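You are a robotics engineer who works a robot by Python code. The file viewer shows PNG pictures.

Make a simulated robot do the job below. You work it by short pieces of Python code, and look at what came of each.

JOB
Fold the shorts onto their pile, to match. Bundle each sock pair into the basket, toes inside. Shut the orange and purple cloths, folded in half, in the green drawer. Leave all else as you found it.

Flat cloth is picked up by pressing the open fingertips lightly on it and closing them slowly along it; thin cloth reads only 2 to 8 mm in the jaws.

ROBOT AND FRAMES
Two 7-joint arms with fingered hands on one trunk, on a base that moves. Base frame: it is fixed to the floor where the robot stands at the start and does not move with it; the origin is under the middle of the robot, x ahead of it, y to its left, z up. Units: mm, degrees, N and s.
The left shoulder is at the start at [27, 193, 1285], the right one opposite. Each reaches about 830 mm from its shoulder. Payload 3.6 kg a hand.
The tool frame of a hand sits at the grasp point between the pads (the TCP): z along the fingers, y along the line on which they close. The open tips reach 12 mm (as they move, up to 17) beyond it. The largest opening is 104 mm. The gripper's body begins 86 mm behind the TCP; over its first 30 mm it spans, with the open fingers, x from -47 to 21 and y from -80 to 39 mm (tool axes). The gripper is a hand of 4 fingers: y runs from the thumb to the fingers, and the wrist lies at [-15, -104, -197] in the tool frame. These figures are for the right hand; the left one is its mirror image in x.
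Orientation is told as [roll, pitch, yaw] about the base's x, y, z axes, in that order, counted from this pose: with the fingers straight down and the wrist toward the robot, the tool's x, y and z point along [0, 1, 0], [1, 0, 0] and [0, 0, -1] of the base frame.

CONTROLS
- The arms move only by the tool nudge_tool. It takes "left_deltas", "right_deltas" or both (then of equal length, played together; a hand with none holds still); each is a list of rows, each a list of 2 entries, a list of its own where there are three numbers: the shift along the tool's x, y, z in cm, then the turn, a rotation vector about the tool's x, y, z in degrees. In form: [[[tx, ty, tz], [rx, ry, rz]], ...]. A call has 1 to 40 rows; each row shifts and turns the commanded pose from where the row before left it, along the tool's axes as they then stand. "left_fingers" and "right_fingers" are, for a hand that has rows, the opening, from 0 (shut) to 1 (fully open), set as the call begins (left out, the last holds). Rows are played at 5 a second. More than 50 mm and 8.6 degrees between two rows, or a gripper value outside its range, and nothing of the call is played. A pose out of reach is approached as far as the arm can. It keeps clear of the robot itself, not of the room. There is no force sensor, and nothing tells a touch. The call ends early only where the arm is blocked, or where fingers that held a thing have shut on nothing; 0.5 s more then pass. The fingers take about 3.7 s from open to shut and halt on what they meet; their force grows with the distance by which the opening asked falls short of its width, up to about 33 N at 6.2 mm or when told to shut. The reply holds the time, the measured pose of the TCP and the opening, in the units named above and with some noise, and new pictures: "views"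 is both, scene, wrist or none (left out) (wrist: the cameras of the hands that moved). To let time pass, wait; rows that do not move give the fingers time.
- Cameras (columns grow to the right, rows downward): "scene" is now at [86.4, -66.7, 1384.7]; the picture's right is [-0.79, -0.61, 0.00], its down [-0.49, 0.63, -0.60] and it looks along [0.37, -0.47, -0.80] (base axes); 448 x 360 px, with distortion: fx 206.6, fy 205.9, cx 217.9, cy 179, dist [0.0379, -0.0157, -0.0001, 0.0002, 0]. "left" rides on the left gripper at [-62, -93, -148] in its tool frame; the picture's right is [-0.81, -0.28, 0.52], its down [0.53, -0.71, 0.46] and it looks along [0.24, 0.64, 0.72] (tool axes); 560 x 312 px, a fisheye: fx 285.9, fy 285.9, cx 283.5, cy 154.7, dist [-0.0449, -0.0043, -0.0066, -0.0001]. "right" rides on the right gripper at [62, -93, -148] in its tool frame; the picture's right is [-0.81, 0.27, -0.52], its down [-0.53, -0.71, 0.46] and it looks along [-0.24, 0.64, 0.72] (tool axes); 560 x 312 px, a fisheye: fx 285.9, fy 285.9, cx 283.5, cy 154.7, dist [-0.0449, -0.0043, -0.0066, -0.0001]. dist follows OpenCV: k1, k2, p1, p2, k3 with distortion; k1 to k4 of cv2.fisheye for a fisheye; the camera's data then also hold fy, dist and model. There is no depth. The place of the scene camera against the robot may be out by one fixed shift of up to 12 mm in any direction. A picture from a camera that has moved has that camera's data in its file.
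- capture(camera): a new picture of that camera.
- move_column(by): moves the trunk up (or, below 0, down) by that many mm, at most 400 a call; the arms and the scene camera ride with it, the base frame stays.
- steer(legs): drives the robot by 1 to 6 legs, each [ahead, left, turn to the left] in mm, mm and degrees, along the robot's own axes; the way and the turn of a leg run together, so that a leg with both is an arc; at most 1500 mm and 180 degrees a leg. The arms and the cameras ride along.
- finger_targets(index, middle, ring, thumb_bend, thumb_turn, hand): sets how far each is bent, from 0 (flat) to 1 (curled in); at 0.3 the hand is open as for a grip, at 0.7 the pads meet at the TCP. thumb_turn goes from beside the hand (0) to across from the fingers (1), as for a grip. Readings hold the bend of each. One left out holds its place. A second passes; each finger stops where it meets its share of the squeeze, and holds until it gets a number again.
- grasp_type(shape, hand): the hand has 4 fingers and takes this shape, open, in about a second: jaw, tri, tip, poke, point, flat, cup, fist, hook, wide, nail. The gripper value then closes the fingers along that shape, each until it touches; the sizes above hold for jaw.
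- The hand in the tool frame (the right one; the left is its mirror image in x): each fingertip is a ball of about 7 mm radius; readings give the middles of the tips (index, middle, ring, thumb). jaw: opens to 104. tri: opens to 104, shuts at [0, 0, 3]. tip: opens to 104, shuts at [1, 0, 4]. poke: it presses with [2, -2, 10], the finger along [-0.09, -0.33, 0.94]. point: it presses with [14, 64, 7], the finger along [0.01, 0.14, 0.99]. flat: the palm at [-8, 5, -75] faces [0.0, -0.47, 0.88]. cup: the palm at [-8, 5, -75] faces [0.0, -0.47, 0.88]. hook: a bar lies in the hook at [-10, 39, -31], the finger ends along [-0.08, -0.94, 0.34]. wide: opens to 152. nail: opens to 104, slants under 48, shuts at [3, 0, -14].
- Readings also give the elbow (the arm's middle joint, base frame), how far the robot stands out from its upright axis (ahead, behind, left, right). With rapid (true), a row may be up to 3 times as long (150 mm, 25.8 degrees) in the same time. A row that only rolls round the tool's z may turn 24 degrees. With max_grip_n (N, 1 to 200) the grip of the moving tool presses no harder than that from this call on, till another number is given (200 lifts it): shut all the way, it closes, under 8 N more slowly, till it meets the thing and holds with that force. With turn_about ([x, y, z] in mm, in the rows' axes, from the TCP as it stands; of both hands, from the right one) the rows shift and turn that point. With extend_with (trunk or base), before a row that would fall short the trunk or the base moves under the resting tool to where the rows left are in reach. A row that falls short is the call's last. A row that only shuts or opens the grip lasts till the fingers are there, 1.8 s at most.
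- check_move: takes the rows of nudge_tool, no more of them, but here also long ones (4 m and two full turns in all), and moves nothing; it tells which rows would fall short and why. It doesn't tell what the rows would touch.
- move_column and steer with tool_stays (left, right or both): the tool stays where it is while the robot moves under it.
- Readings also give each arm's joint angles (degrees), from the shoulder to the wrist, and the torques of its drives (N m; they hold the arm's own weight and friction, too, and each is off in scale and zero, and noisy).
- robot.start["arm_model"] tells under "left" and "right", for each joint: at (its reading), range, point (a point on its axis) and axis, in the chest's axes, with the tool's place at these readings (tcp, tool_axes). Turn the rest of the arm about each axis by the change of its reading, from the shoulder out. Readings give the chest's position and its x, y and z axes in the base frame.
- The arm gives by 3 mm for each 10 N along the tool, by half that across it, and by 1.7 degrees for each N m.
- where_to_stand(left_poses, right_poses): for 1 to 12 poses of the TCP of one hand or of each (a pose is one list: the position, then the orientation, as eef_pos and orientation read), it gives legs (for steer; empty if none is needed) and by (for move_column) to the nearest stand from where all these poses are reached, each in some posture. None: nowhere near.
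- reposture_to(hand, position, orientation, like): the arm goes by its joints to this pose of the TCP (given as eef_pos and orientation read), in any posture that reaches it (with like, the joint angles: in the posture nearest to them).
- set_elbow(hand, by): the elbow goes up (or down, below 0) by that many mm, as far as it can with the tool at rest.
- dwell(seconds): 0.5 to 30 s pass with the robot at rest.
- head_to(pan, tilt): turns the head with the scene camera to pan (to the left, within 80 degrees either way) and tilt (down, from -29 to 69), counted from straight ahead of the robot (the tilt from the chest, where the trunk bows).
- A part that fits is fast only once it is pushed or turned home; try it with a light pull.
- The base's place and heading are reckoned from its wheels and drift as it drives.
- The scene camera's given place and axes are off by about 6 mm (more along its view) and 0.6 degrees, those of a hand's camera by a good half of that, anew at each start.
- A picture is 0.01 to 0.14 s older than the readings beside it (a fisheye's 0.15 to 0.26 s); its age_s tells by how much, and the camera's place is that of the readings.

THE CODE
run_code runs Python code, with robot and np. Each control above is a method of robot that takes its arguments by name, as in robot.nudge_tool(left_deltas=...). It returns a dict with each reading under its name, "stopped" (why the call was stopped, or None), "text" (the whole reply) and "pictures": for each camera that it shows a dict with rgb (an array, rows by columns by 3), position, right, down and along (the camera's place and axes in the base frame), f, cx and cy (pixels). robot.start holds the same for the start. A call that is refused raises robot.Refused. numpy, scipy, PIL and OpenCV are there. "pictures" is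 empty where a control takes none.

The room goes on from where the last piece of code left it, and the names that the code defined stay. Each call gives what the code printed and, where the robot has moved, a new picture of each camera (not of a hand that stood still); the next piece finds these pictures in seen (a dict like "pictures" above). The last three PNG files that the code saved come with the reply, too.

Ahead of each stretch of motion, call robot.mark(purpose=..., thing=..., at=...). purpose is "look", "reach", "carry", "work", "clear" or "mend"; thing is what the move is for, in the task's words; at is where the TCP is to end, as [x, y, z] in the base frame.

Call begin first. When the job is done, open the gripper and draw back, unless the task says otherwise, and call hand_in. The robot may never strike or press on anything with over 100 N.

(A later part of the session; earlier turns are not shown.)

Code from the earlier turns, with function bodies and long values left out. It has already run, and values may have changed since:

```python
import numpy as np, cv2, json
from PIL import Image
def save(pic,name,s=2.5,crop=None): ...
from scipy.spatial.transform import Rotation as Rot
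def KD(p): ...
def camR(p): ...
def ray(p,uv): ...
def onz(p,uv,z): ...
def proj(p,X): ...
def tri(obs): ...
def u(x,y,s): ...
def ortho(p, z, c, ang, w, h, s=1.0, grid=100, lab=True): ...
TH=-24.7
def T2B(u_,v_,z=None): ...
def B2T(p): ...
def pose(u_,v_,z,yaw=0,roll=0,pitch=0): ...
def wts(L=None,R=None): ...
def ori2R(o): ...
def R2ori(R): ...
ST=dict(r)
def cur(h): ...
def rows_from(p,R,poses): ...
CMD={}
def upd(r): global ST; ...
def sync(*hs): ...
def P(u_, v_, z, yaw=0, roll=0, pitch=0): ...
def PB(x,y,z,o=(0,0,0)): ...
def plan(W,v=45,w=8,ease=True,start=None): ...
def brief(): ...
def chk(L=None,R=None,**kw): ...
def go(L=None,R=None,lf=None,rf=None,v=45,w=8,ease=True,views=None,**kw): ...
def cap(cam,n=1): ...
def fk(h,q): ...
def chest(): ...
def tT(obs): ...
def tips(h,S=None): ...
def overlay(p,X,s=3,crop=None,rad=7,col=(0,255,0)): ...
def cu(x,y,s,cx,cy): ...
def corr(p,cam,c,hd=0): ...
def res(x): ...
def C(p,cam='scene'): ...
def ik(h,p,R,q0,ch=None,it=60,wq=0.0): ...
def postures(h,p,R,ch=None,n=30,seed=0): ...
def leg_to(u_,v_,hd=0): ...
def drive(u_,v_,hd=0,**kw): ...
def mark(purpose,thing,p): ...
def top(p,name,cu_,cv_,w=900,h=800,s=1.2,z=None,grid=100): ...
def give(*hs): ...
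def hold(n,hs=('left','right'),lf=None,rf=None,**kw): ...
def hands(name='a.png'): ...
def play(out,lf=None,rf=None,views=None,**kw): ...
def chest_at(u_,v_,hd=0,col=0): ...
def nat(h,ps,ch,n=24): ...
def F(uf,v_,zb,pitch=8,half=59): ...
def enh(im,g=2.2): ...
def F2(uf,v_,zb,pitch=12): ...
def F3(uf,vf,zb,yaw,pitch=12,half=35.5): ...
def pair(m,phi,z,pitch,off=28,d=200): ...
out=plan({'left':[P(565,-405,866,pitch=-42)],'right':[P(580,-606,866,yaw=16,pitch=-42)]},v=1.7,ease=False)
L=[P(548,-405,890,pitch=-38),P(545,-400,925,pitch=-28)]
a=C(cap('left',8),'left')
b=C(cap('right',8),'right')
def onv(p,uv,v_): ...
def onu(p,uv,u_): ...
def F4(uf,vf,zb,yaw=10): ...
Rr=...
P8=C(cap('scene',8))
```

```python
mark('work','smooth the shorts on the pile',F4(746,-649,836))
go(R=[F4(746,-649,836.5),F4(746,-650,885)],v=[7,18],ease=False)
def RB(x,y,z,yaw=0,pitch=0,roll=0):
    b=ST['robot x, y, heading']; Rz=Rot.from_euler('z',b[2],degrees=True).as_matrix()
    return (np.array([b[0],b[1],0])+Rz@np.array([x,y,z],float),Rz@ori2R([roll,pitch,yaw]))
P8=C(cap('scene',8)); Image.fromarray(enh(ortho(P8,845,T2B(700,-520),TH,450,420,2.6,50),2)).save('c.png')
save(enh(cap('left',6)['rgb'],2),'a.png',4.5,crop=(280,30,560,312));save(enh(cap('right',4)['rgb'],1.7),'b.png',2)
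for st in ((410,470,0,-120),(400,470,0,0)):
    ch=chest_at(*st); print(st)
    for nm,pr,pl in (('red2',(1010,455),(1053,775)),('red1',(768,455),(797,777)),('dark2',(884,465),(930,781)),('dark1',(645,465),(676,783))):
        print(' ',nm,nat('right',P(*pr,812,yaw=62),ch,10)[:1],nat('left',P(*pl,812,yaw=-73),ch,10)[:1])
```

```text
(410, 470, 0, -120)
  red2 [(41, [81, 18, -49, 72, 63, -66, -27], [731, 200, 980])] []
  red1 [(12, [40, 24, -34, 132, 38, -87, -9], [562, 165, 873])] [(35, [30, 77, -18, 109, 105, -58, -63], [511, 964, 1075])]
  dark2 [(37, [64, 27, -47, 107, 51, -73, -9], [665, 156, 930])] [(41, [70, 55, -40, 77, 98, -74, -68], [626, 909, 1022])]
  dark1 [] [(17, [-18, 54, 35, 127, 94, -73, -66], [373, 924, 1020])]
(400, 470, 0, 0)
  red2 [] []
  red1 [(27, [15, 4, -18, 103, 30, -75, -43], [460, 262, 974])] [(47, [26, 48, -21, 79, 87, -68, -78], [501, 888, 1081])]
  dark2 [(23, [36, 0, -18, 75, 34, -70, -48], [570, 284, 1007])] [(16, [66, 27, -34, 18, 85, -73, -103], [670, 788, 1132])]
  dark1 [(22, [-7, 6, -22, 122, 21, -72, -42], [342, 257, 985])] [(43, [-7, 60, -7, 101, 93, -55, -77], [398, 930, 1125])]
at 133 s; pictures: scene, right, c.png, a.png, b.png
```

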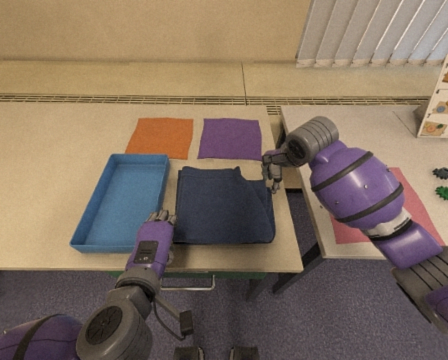

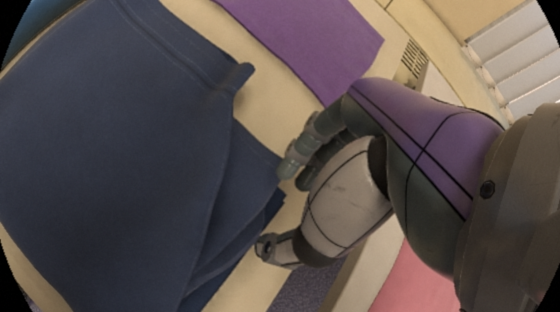

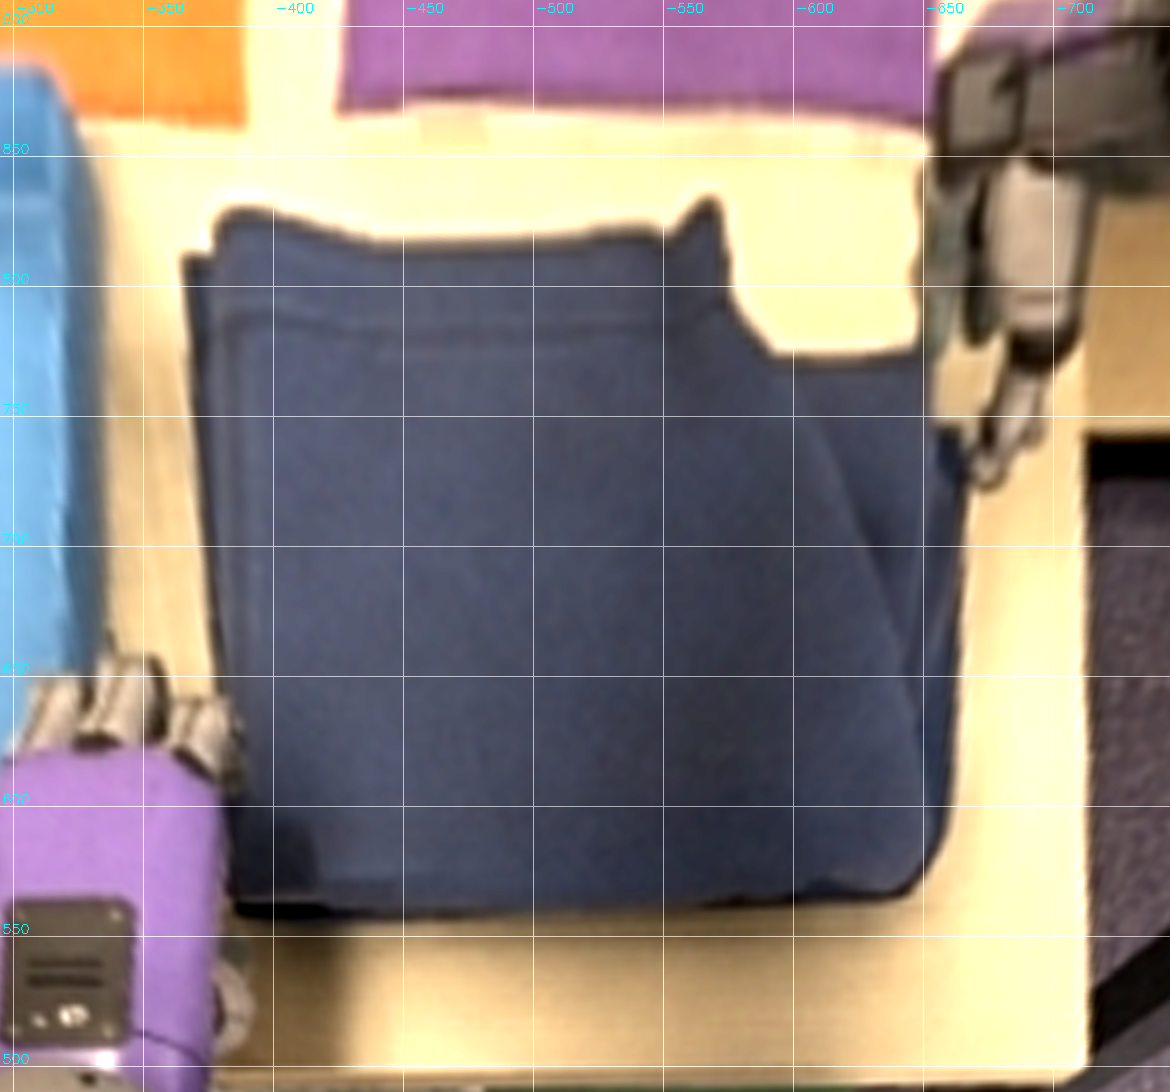

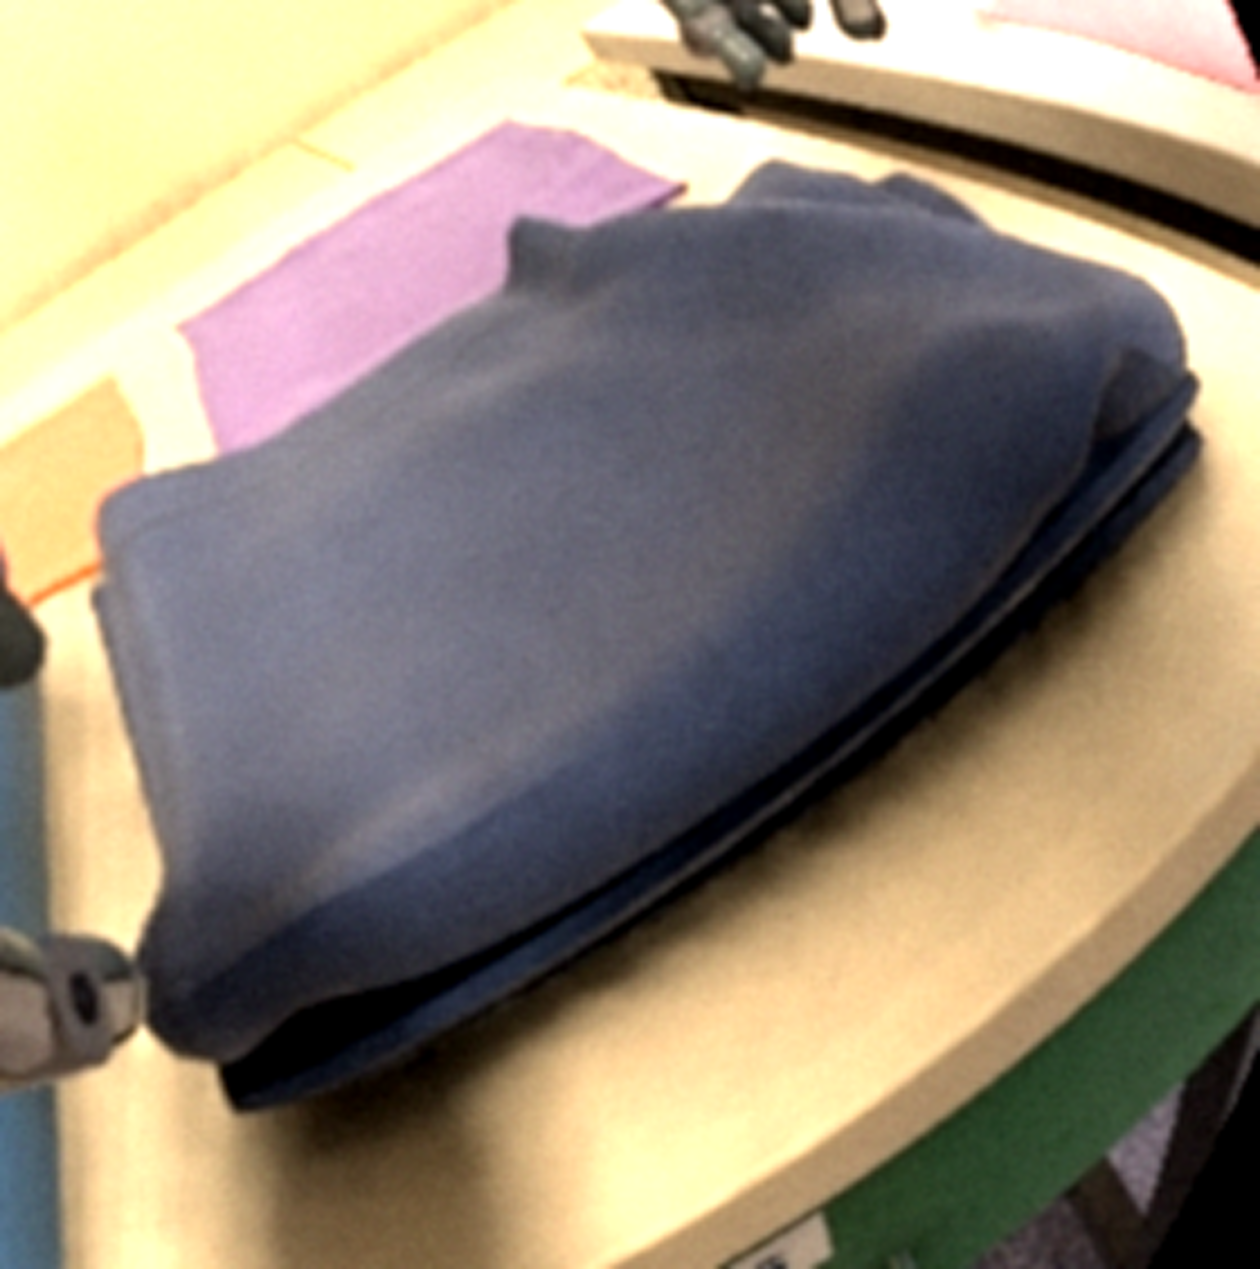

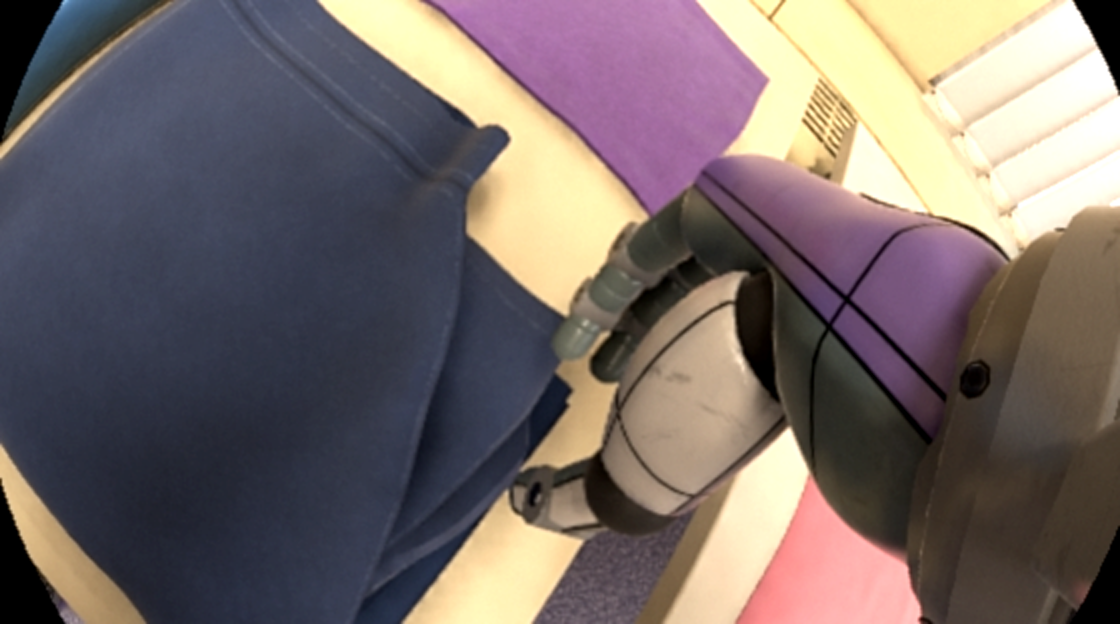

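```python
L=[RB(400,190,980,-20,-15),RB(540,285,1045,-50)];Rr=[RB(500,-110,980,30,6),RB(540,-60,1045,55)]
if chk(L,Rr,v=40):
    mark('reach','the far red sock',P(965,420,925))
    go(L,Rr,lf=.5,rf=.5,v=40)
    r=upd(robot.move_column(by=-120));print(r['stopped']);sync();brief();print(ST['left_elbow'],ST['right_elbow'])
    if min(ST['left_elbow'][2],ST['right_elbow'][2])>935:
        drive(425,478,0)
        upd(robot.head_to(pan=18,tilt=58))
        P8=C(cap('scene',6)); top(P8,'c.png',850,600,600,650,1.8,grid=50)
```

```text
10 rows: every row is in reach
None
left T[784.0, -213.6, 926.6] o[0.0, 0.0, -48.9] w51.5 j[71, 55, -26, 94, 82, -78, -28]
right T[790.4, -557.8, 926.8] o[0.0, 0.0, 56.0] w50.2 j[75, 24, -32, 102, 57, -89, -9]
base T[250.0, -509.0] hd 1.1 chest T[305.0, -507.0, 1164.0] tilt 29.2 trunk [-388.0, 148.0] out [610.0, 260.0, 520.0, 380.0] t=137.1
[391.0, -249.0, 1031.0] [166.0, -967.0, 971.0]
stopped None
left T[959.3, 785.0, 924.9] o[-0.2, 0.0, -49.3] w51.5 j[71, 55, -26, 94, 82, -78, -28]
right T[963.1, 440.7, 925.4] o[0.1, 0.1, 55.6] w50.2 j[75, 24, -32, 102, 57, -89, -9]
base T[423.0, 497.0] hd 0.7 chest T[478.0, 495.0, 1164.0] tilt 29.2 trunk [-388.0, 148.0] out [610.0, 260.0, 520.0, 380.0] t=145.9
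at 147 s; pictures: scene, right, left, c.png
```

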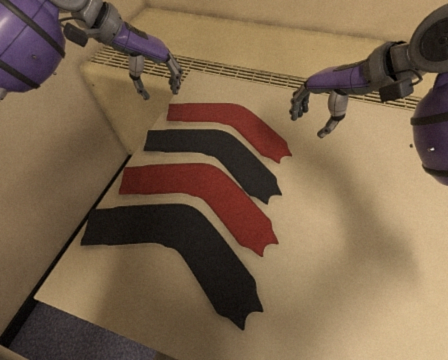

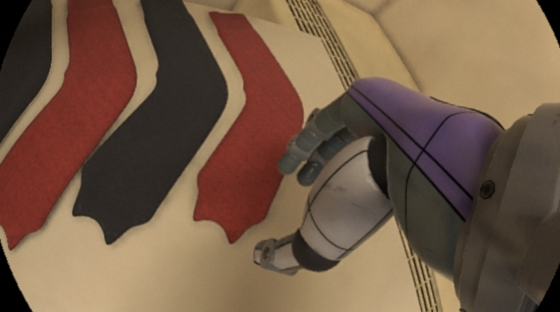

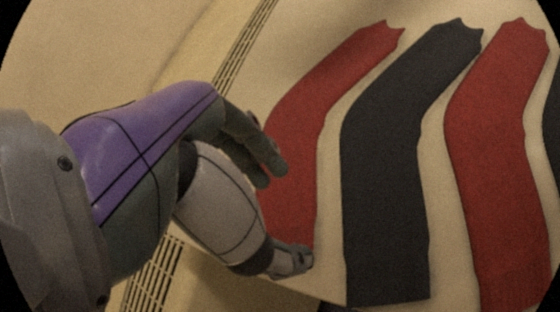

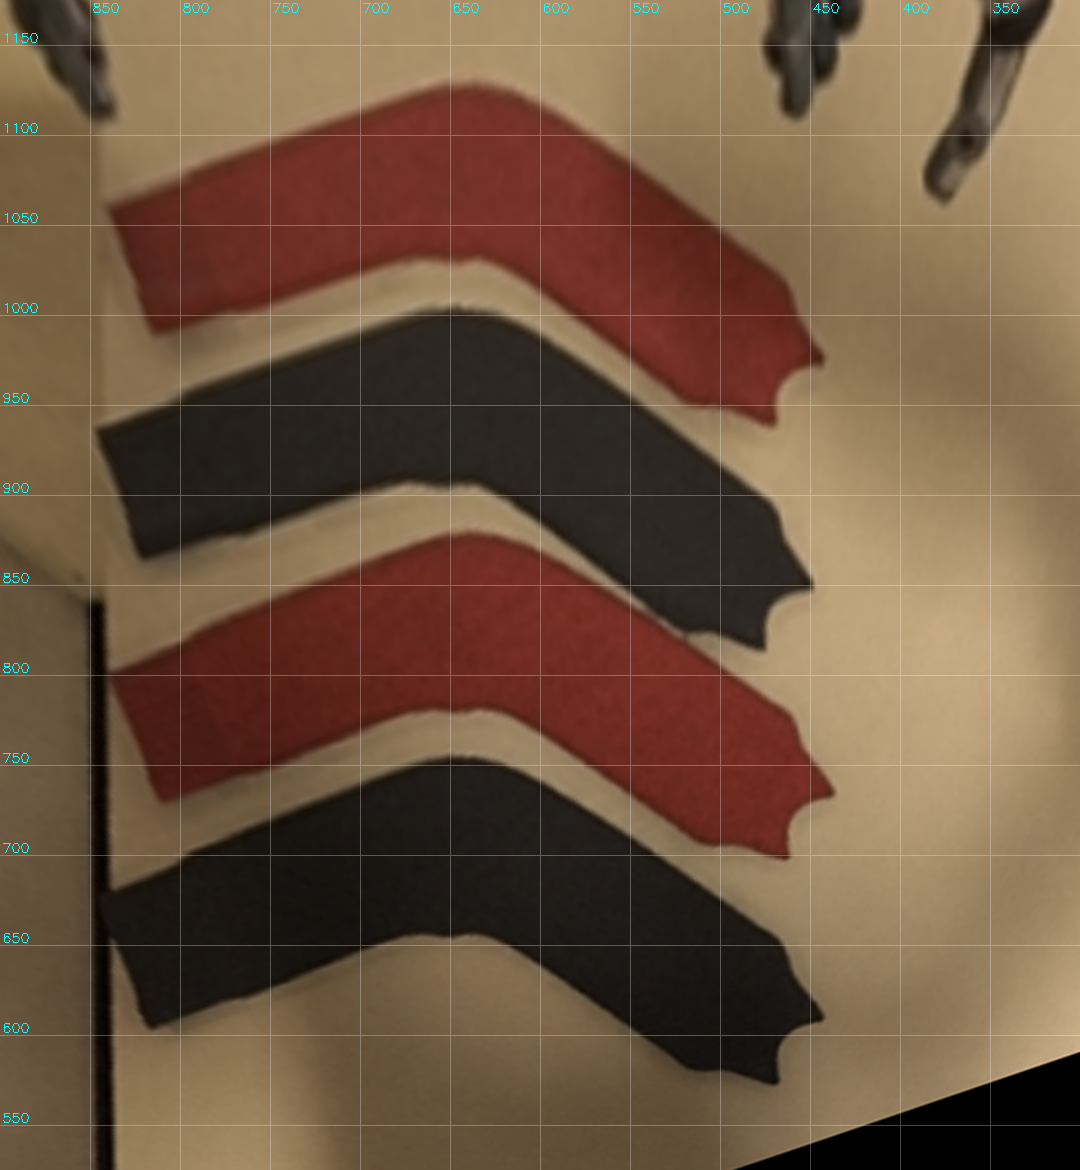

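```python
def shift(ps,dy=0,dz=0,dx=0):
    p,R=ps; y=R[:,1].copy(); y[2]=0; y/=np.linalg.norm(y); x=np.array([-y[1],y[0],0])
    return (p+y*dy+x*dx+np.array([0,0,dz]),R)
def close_slide(slides,extra=2,**kw):
    # slides: {hand: mm along the closing line}; the hand follows while the fingers shut
    n={h:max(1,int(round(ST[h+'_width']/5.6))) for h in slides}; N=max(n.values())+extra
    out={h:[shift(CMD[h],slides[h]*min(1,(i+1)/n[h])) for i in range(N)] for h in slides}
    return play(out,0,0,**kw)
L=[P(1030,788,865,yaw=-58),P(1039,788,828,yaw=-62),P(1039,788,811.5,yaw=-62)]
Rr=[P(984,485,865,yaw=54),P(989,494,828,yaw=53),P(989,494,811.5,yaw=53)]
if chk(L,Rr,v=25):
    mark('reach','the far red sock',Rr[-1])
    go(L,Rr,v=[30,18,7]); give()
    hands('b.png')
```

```text
7 rows: every row is in reach
left cmd z 811.5 err [-0.3 -0.7  2. ] w 51.7 tq [16.68, 4.96, 3.58, 3.16, 0.22, 0.2, 0.16] tipz [3.8, 3.6, 0.0, 3.3] tipy [33.2, 32.0, 32.6, -34.1]
right cmd z 811.5 err [-0.3 -0.3  1.8] w 50.4 tq [18.24, 1.05, 3.7, 5.5, -0.01, 0.36, -0.09] tipz [4.0, 3.7, 0.2, 3.0] tipy [33.1, 33.3, 32.8, -33.9]
at 149 s; pictures: scene, right, left, b.png
```

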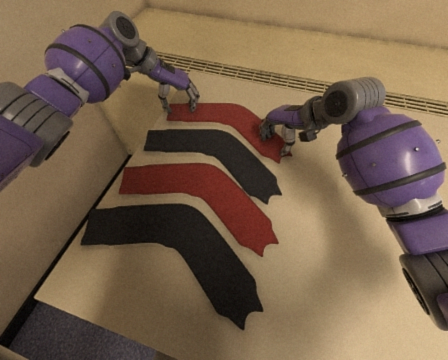

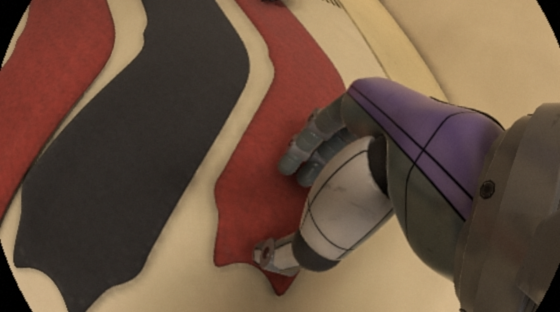

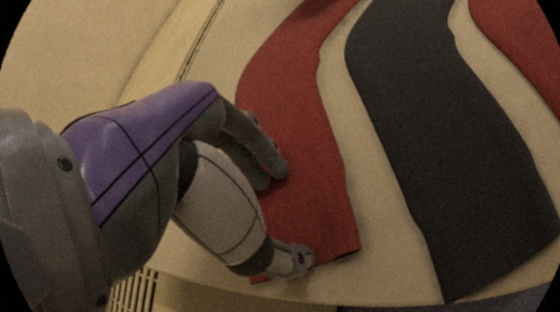

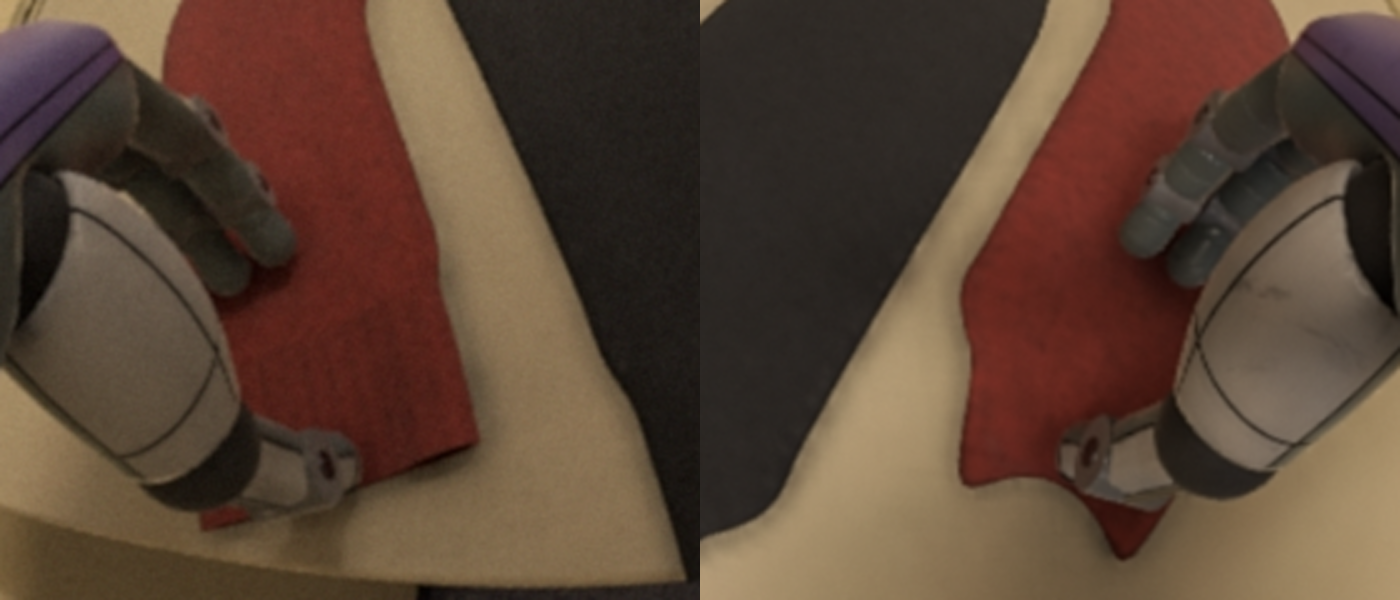

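```python
mark('work','pinch the far red sock',CMD['right'])
close_slide({'left':23,'right':23}); give()
GL,GR=CMD['left'],CMD['right']; print(B2T(GL[0]),B2T(GR[0]))
hands('a.png')
def mv(ps,du=0,dv=0,dz=0,dyaw=0): return (ps[0]+T2B(du,dv,dz),Rot.from_euler('z',dyaw,degrees=True).as_matrix()@ps[1])
mark('carry','the far red sock',mv(GR,-242,-6))
go([mv(GL,0,0,20),mv(GL,-15,0,85)],[mv(GR,0,0,20),mv(GR,-15,0,85)],v=[12,24]); give()
hands('b.png')
```

```text
left cmd z 811.5 err [ 0.1 -0.8  2.8] w 0.0 tq [14.68, 4.58, 3.06, 2.88, 0.35, 0.15, 0.14] tipz [4.1, 4.6, 0.7, 3.9] tipy [4.2, 2.5, 0.4, -10.9]
right cmd z 811.5 err [0.4 0.1 2.2] w 0.0 tq [18.91, 0.42, 3.57, 4.93, -0.01, 0.47, -0.12] tipz [4.7, 4.2, 0.4, 4.2] tipy [4.3, 2.7, -1.0, -9.2]
[1049.79784594  767.69220536  811.5       ] [1002.84174553  512.36861673  811.5       ]
left cmd z 896.5 err [-1.  -0.5  0.4] w 0.0 tq [17.96, 4.73, 4.66, 3.13, 0.51, 0.2, 0.11] tipz [5.6, 5.1, 0.7, 3.9] tipy [4.3, 3.3, 0.4, -10.9]
right cmd z 896.5 err [0.2 0.1 0.1] w 0.0 tq [22.57, -0.68, 4.26, 5.02, 0.09, 0.56, -0.09] tipz [4.7, 3.6, 0.4, 3.4] tipy [4.3, 2.7, -1.0, -7.7]
at 154 s; pictures: scene, right, left, a.png, b.png
```

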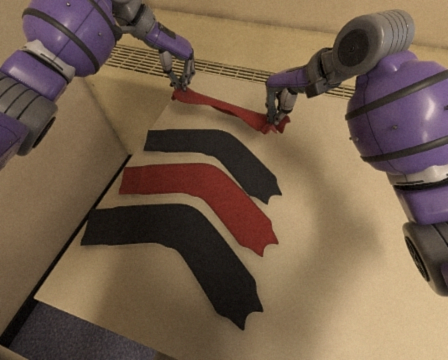

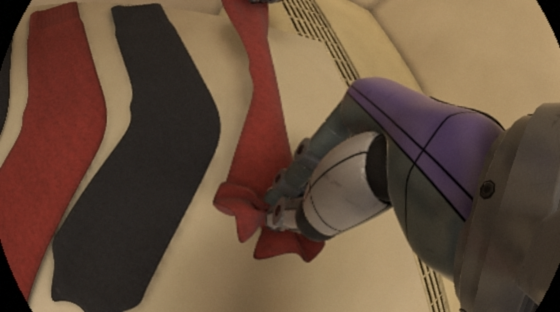

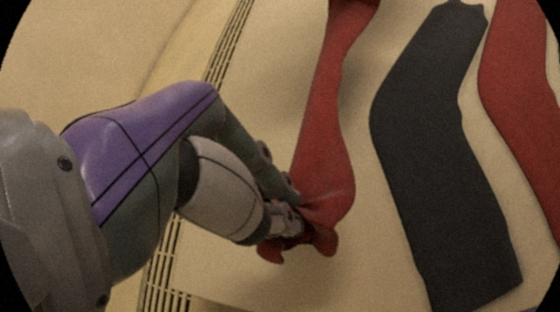

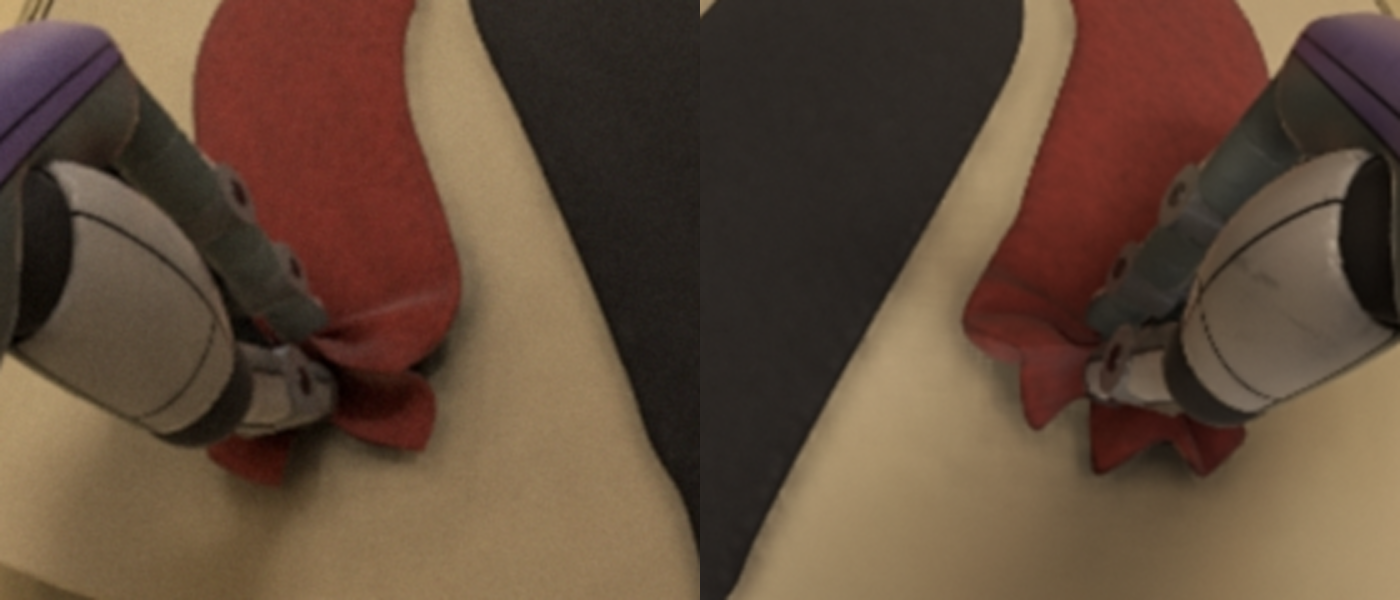

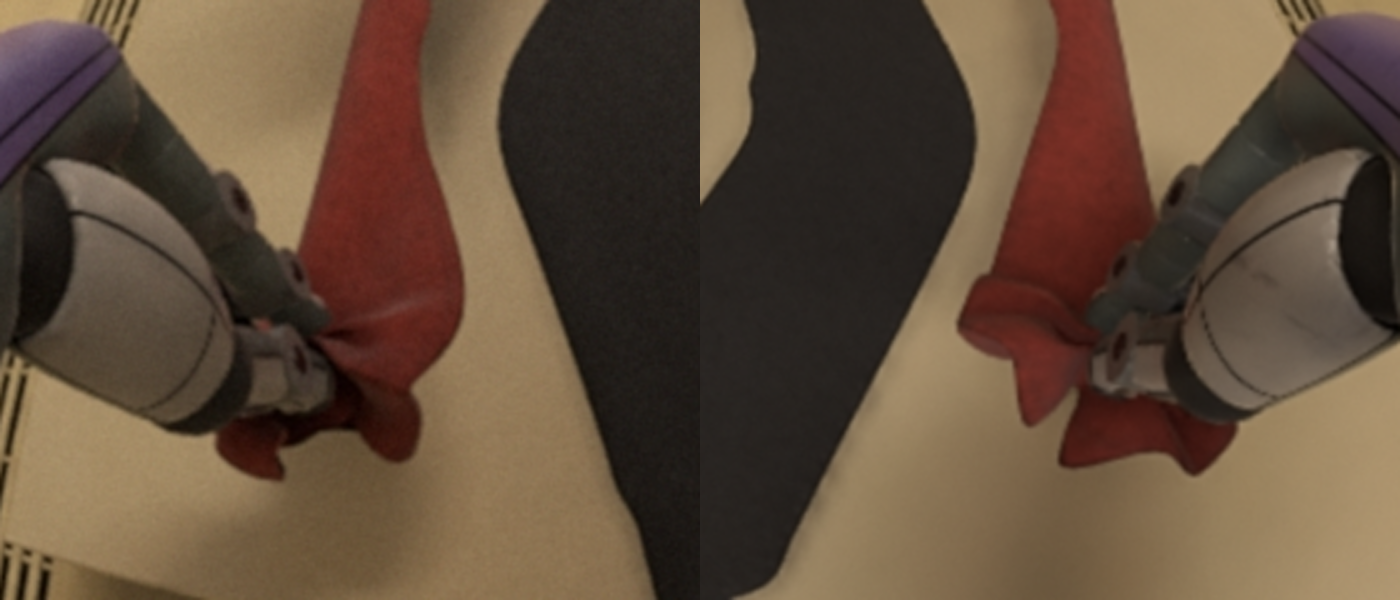

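```python
L=[mv(GL,-40,8,115),mv(GL,-112,35,122)];Rr=[mv(GR,-38,8,115),mv(GR,-104,33,122)]
if chk(L,Rr,v=30):
    go(L,Rr,v=28)
    drive(381,458,0.7)
    r=upd(robot.move_column(by=120,tool_stays='both'));print(r['stopped']);sync();brief()
    upd(robot.head_to(pan=22,tilt=62))
    P8=C(cap('scene',6)); top(P8,'c.png',800,620,560,560,2,grid=50)
```

```text
5 rows: every row is in reach
stopped None
left T[895.4, 763.9, 934.3] o[0.0, 0.0, -61.9] w0.0 j[71, 56, -23, 91, 90, -85, -43]
right T[856.4, 507.0, 934.2] o[0.1, 0.0, 53.0] w0.0 j[74, 12, -41, 112, 43, -95, 9]
base T[381.0, 459.0] hd 0.6 chest T[435.0, 456.0, 1164.0] tilt 29.2 trunk [-388.0, 148.0] out [570.0, 260.0, 520.0, 310.0] t=156.8
None
left T[895.0, 763.4, 933.0] o[-0.1, 0.0, -61.9] w0.0 j[54, 45, -32, 69, 85, -74, -60]
right T[856.1, 507.6, 933.4] o[0.2, 0.0, 53.0] w0.0 j[52, 15, -48, 94, 40, -71, 0]
base T[381.0, 459.0] hd 0.6 chest T[388.0, 456.0, 1290.0] tilt 13.7 trunk [-508.0, 28.0] out [570.0, 260.0, 500.0, 330.0] t=159.3
at 160 s; pictures: scene, right, left, c.png
```

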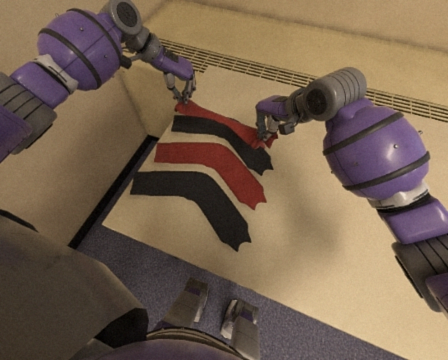

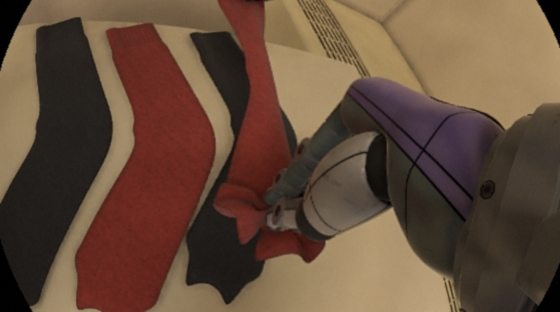

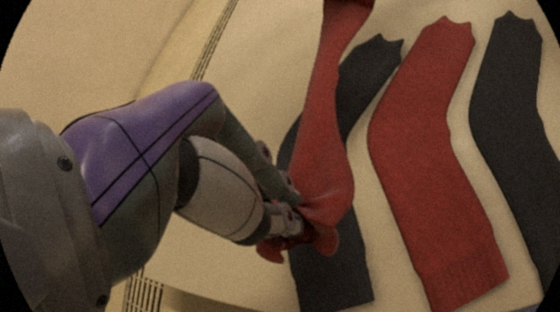

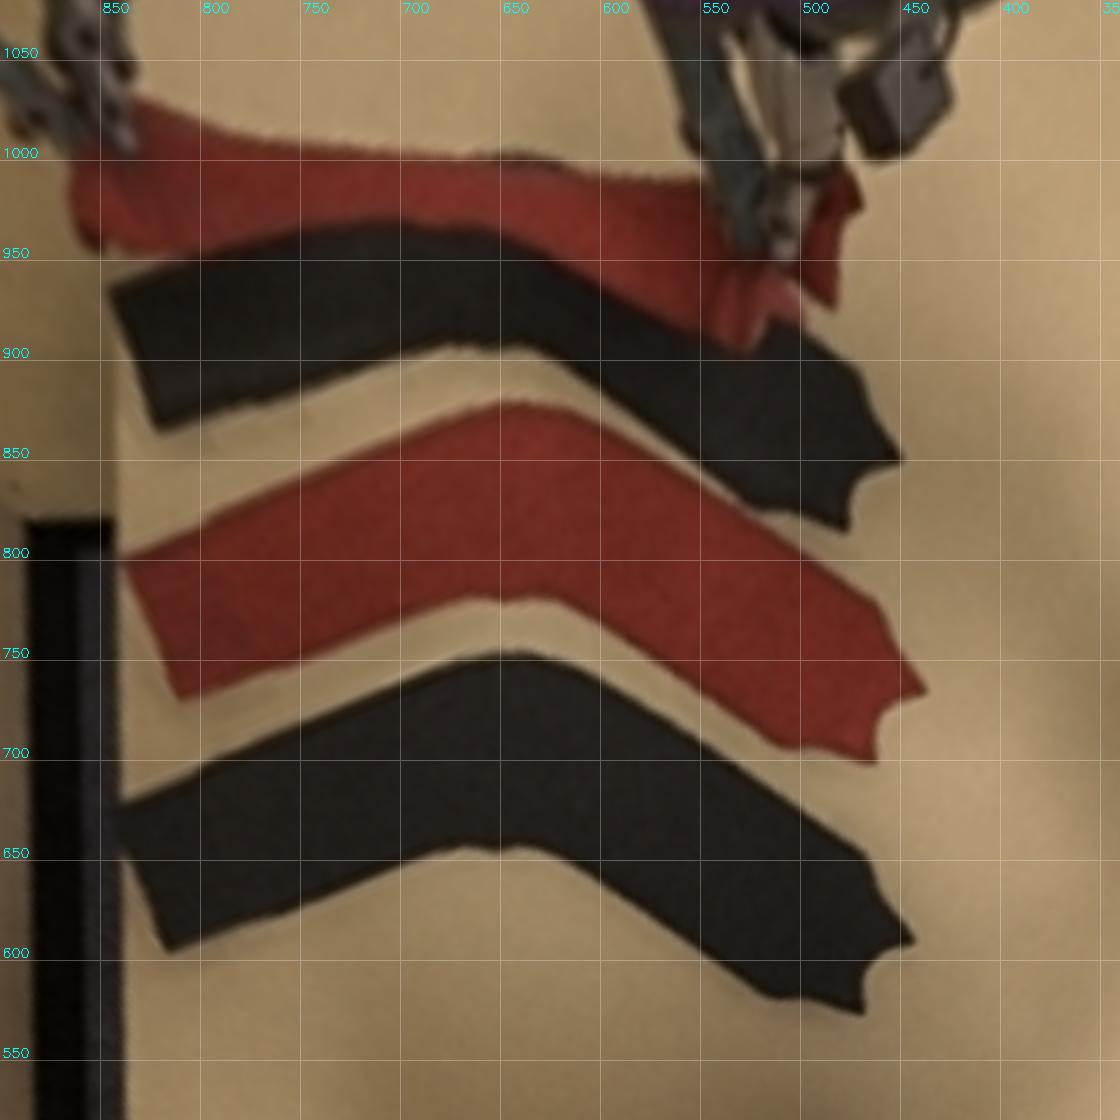

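```python
L=[mv(GL,-182,-4,88),mv(GL,-236,-4,34,2),mv(GL,-261,-4,8,3)];Rr=[mv(GR,-166,-6,88),mv(GR,-218,-6,34,2),mv(GR,-242,-6,8,3)]
if chk(L,Rr,v=20):
    mark('carry','the far red sock',Rr[-1])
    go(L,Rr,v=[20,16,12]); give()
    P8=C(cap('scene',6)); top(P8,'c.png',800,620,560,400,2,grid=50); hands('b.png'); print(ST['left_elbow'],ST['right_elbow'])
```

```text
9 rows: every row is in reach
left cmd z 819.5 err [1.2 0.9 1.1] w 0.0 tq [9.68, 11.03, 5.22, 3.72, 0.4, 0.25, 0.19] tipz [5.6, 5.1, 0.7, 3.9] tipy [4.3, 3.3, 0.4, -10.9]
right cmd z 819.5 err [0.4 0.1 0.5] w 0.0 tq [13.06, -0.03, 3.56, 6.88, -0.1, 0.59, -0.05] tipz [4.7, 3.6, 0.4, 3.4] tipy [4.3, 2.7, -1.0, -7.7]
[801.0, 611.0, 1098.0] [566.0, -61.0, 1013.0]
at 163 s; pictures: scene, right, left, c.png, b.png
```

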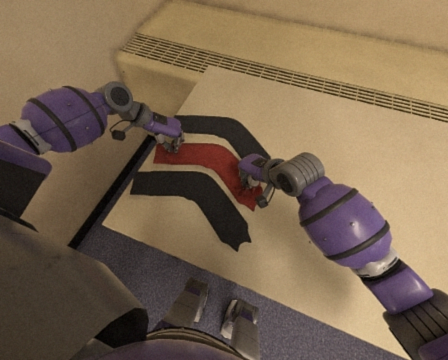

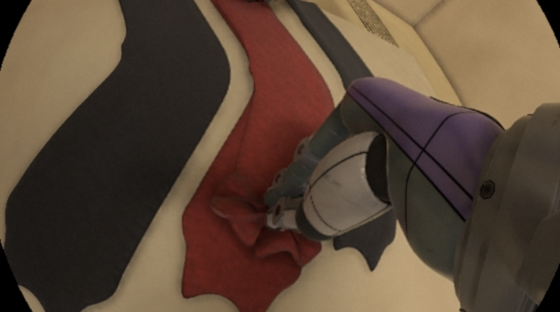

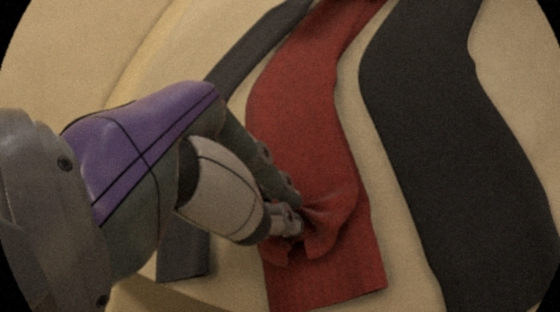

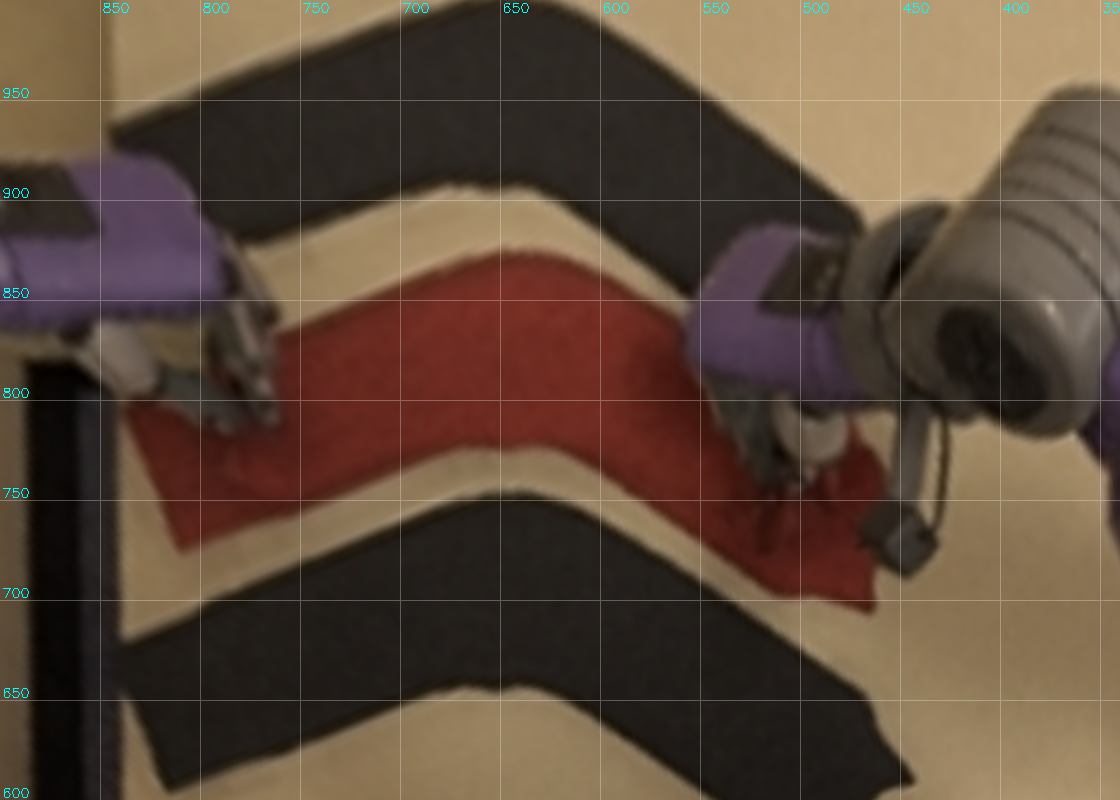

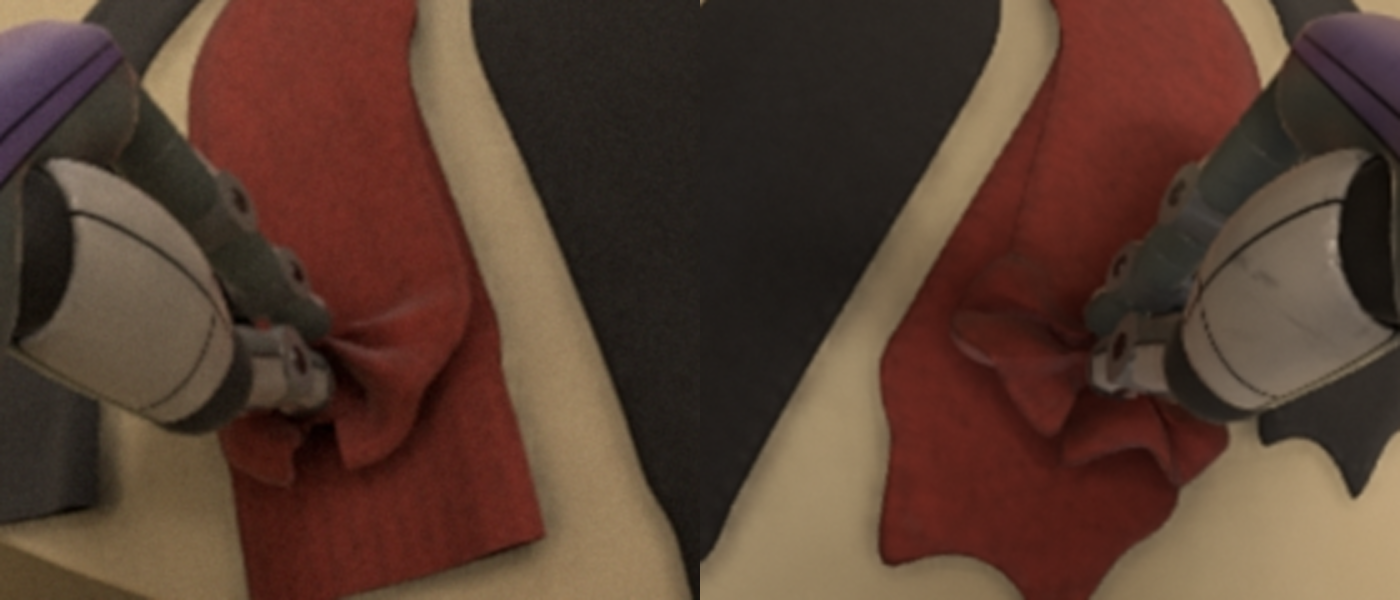

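```python
def open_slide(slides,w=.5,dz=0,extra=1):
    n=int(round(w*104/5.6)); N=n+extra
    out={h:[shift(CMD[h],slides[h]*min(1,(i+1)/n),dz) for i in range(N)] for h in slides}
    return play(out,w,w)
mark('work','lay the ends of the red sock flat',shift(CMD['right'],-23))
open_slide({'left':-23,'right':-23},.5,-4.5); give(); brief()
P8=C(cap('scene',6)); top(P8,'c.png',800,620,560,400,2,grid=50); hands('b.png')
```

```text
left cmd z 815.0 err [0.8 0.7 1.3] w 16.0 tq [8.65, 13.21, 5.19, 2.62, 0.3, 0.1, 0.11] tipz [3.0, 4.2, 1.2, 2.1] tipy [12.7, 13.8, 9.5, -12.9]
right cmd z 815.0 err [ 0.6 -0.9  0.9] w 52.1 tq [13.0, 0.08, 3.53, 6.01, -0.05, 0.42, -0.07] tipz [2.4, 4.1, 0.4, 2.8] tipy [31.9, 33.0, 34.5, -34.9]
left T[777.8, 784.2, 816.3] o[0.2, 0.1, -59.2] w16.0 j[23, 54, -25, 83, 90, -55, -66]
right T[748.6, 486.4, 815.9] o[0.1, -0.1, 55.8] w52.1 j[33, 23, -54, 102, 30, -57, 0]
base T[381.0, 459.0] hd 0.6 chest T[388.0, 456.0, 1290.0] tilt 13.7 trunk [-508.0, 28.0] out [460.0, 260.0, 530.0, 370.0] t=165.3
at 165 s; pictures: scene, right, left, c.png, b.png
```

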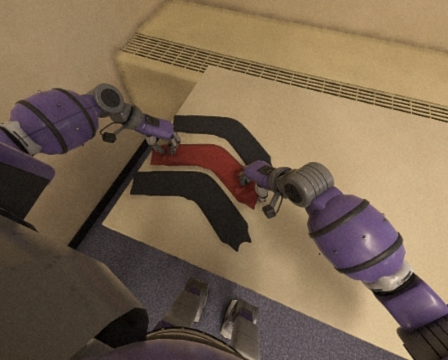

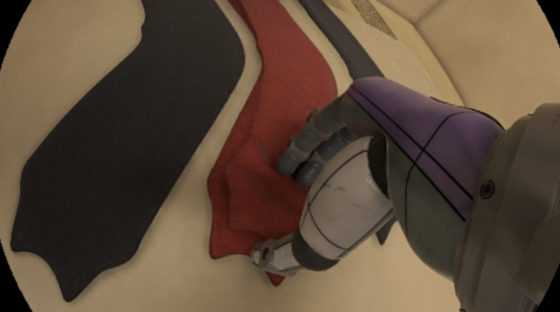

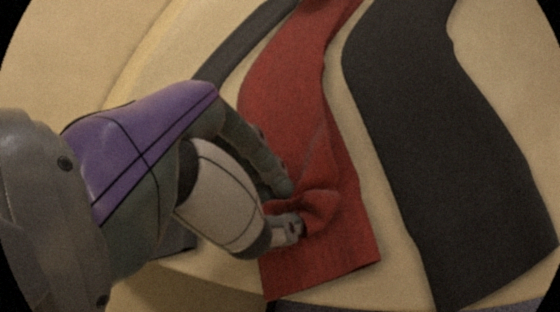

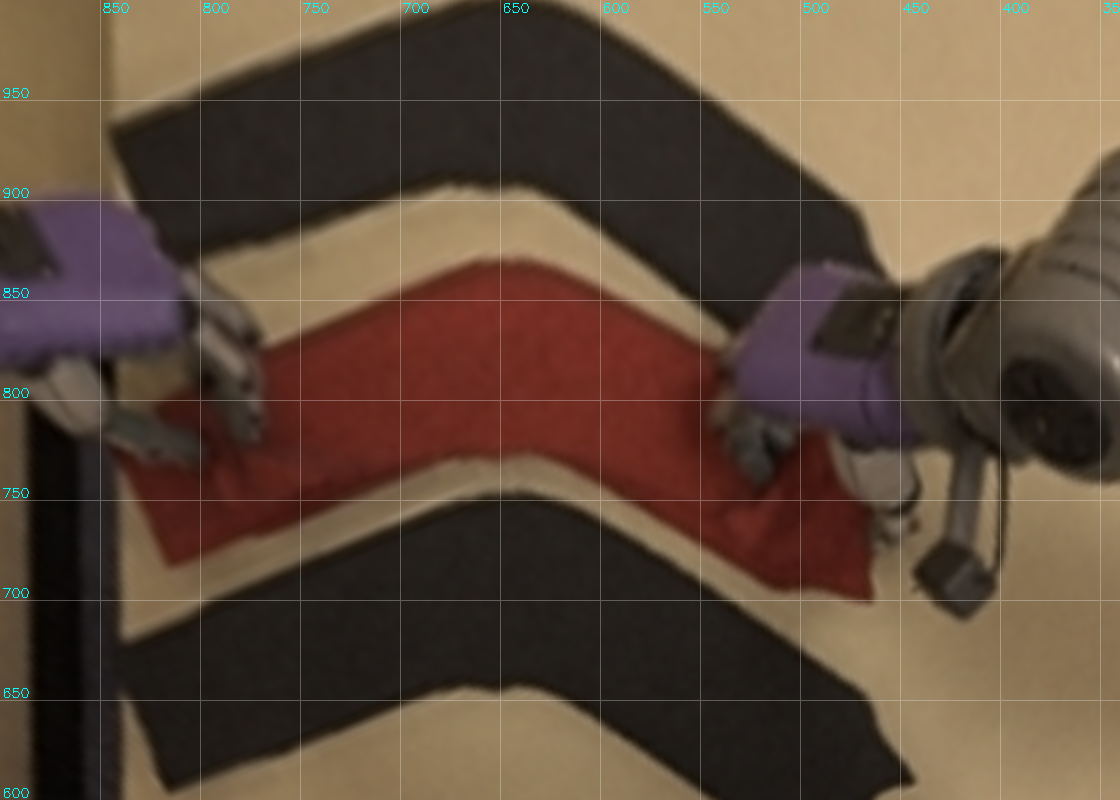

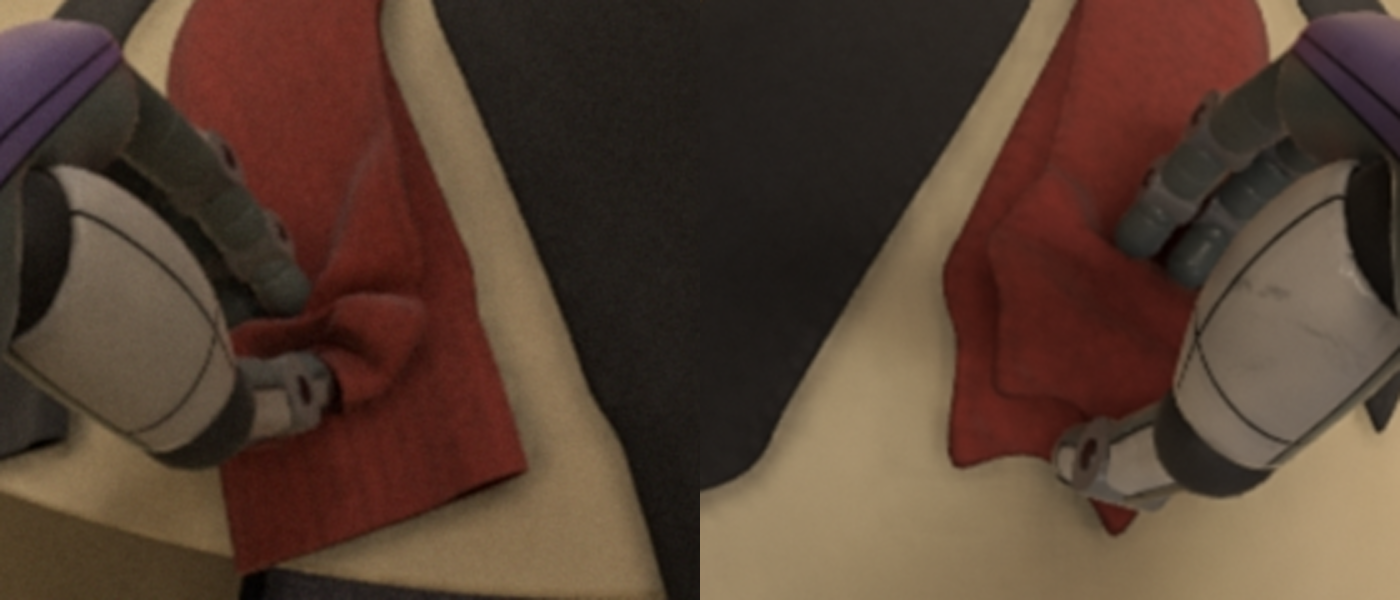

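```python
mark('reach','cuffs and toes of the red pair',P(768,797,812.5))
out={'left':[P(776,787,821,yaw=-61),P(773,791,823,yaw=-63),P(770,795,823,yaw=-65),P(768,797,823,yaw=-66),P(768,797,822,yaw=-66),P(768,797,817,yaw=-66),P(768,797,812.5,yaw=-66)]}
out['right']=[P(748+.4*i,487+.6*i,817,yaw=56) for i in range(5)]+[P(750,490,815,yaw=56),P(750,490,812.5,yaw=56)]
play(out,.4,.5); give(); hands('a.png')
```

```text
left cmd z 812.5 err [0.8 0.3 3. ] w 39.7 tq [8.04, 12.94, 4.46, 1.62, 0.13, 0.24, 0.11] tipz [3.8, 4.1, 1.1, 2.5] tipy [27.4, 28.0, 27.8, -29.3]
right cmd z 812.5 err [ 0.3 -0.4  2.3] w 52.2 tq [11.13, 0.27, 3.17, 5.36, 0.0, 0.47, -0.14] tipz [4.2, 4.1, 0.4, 2.8] tipy [32.7, 31.6, 34.5, -34.9]
at 167 s; pictures: scene, left, a.png
```

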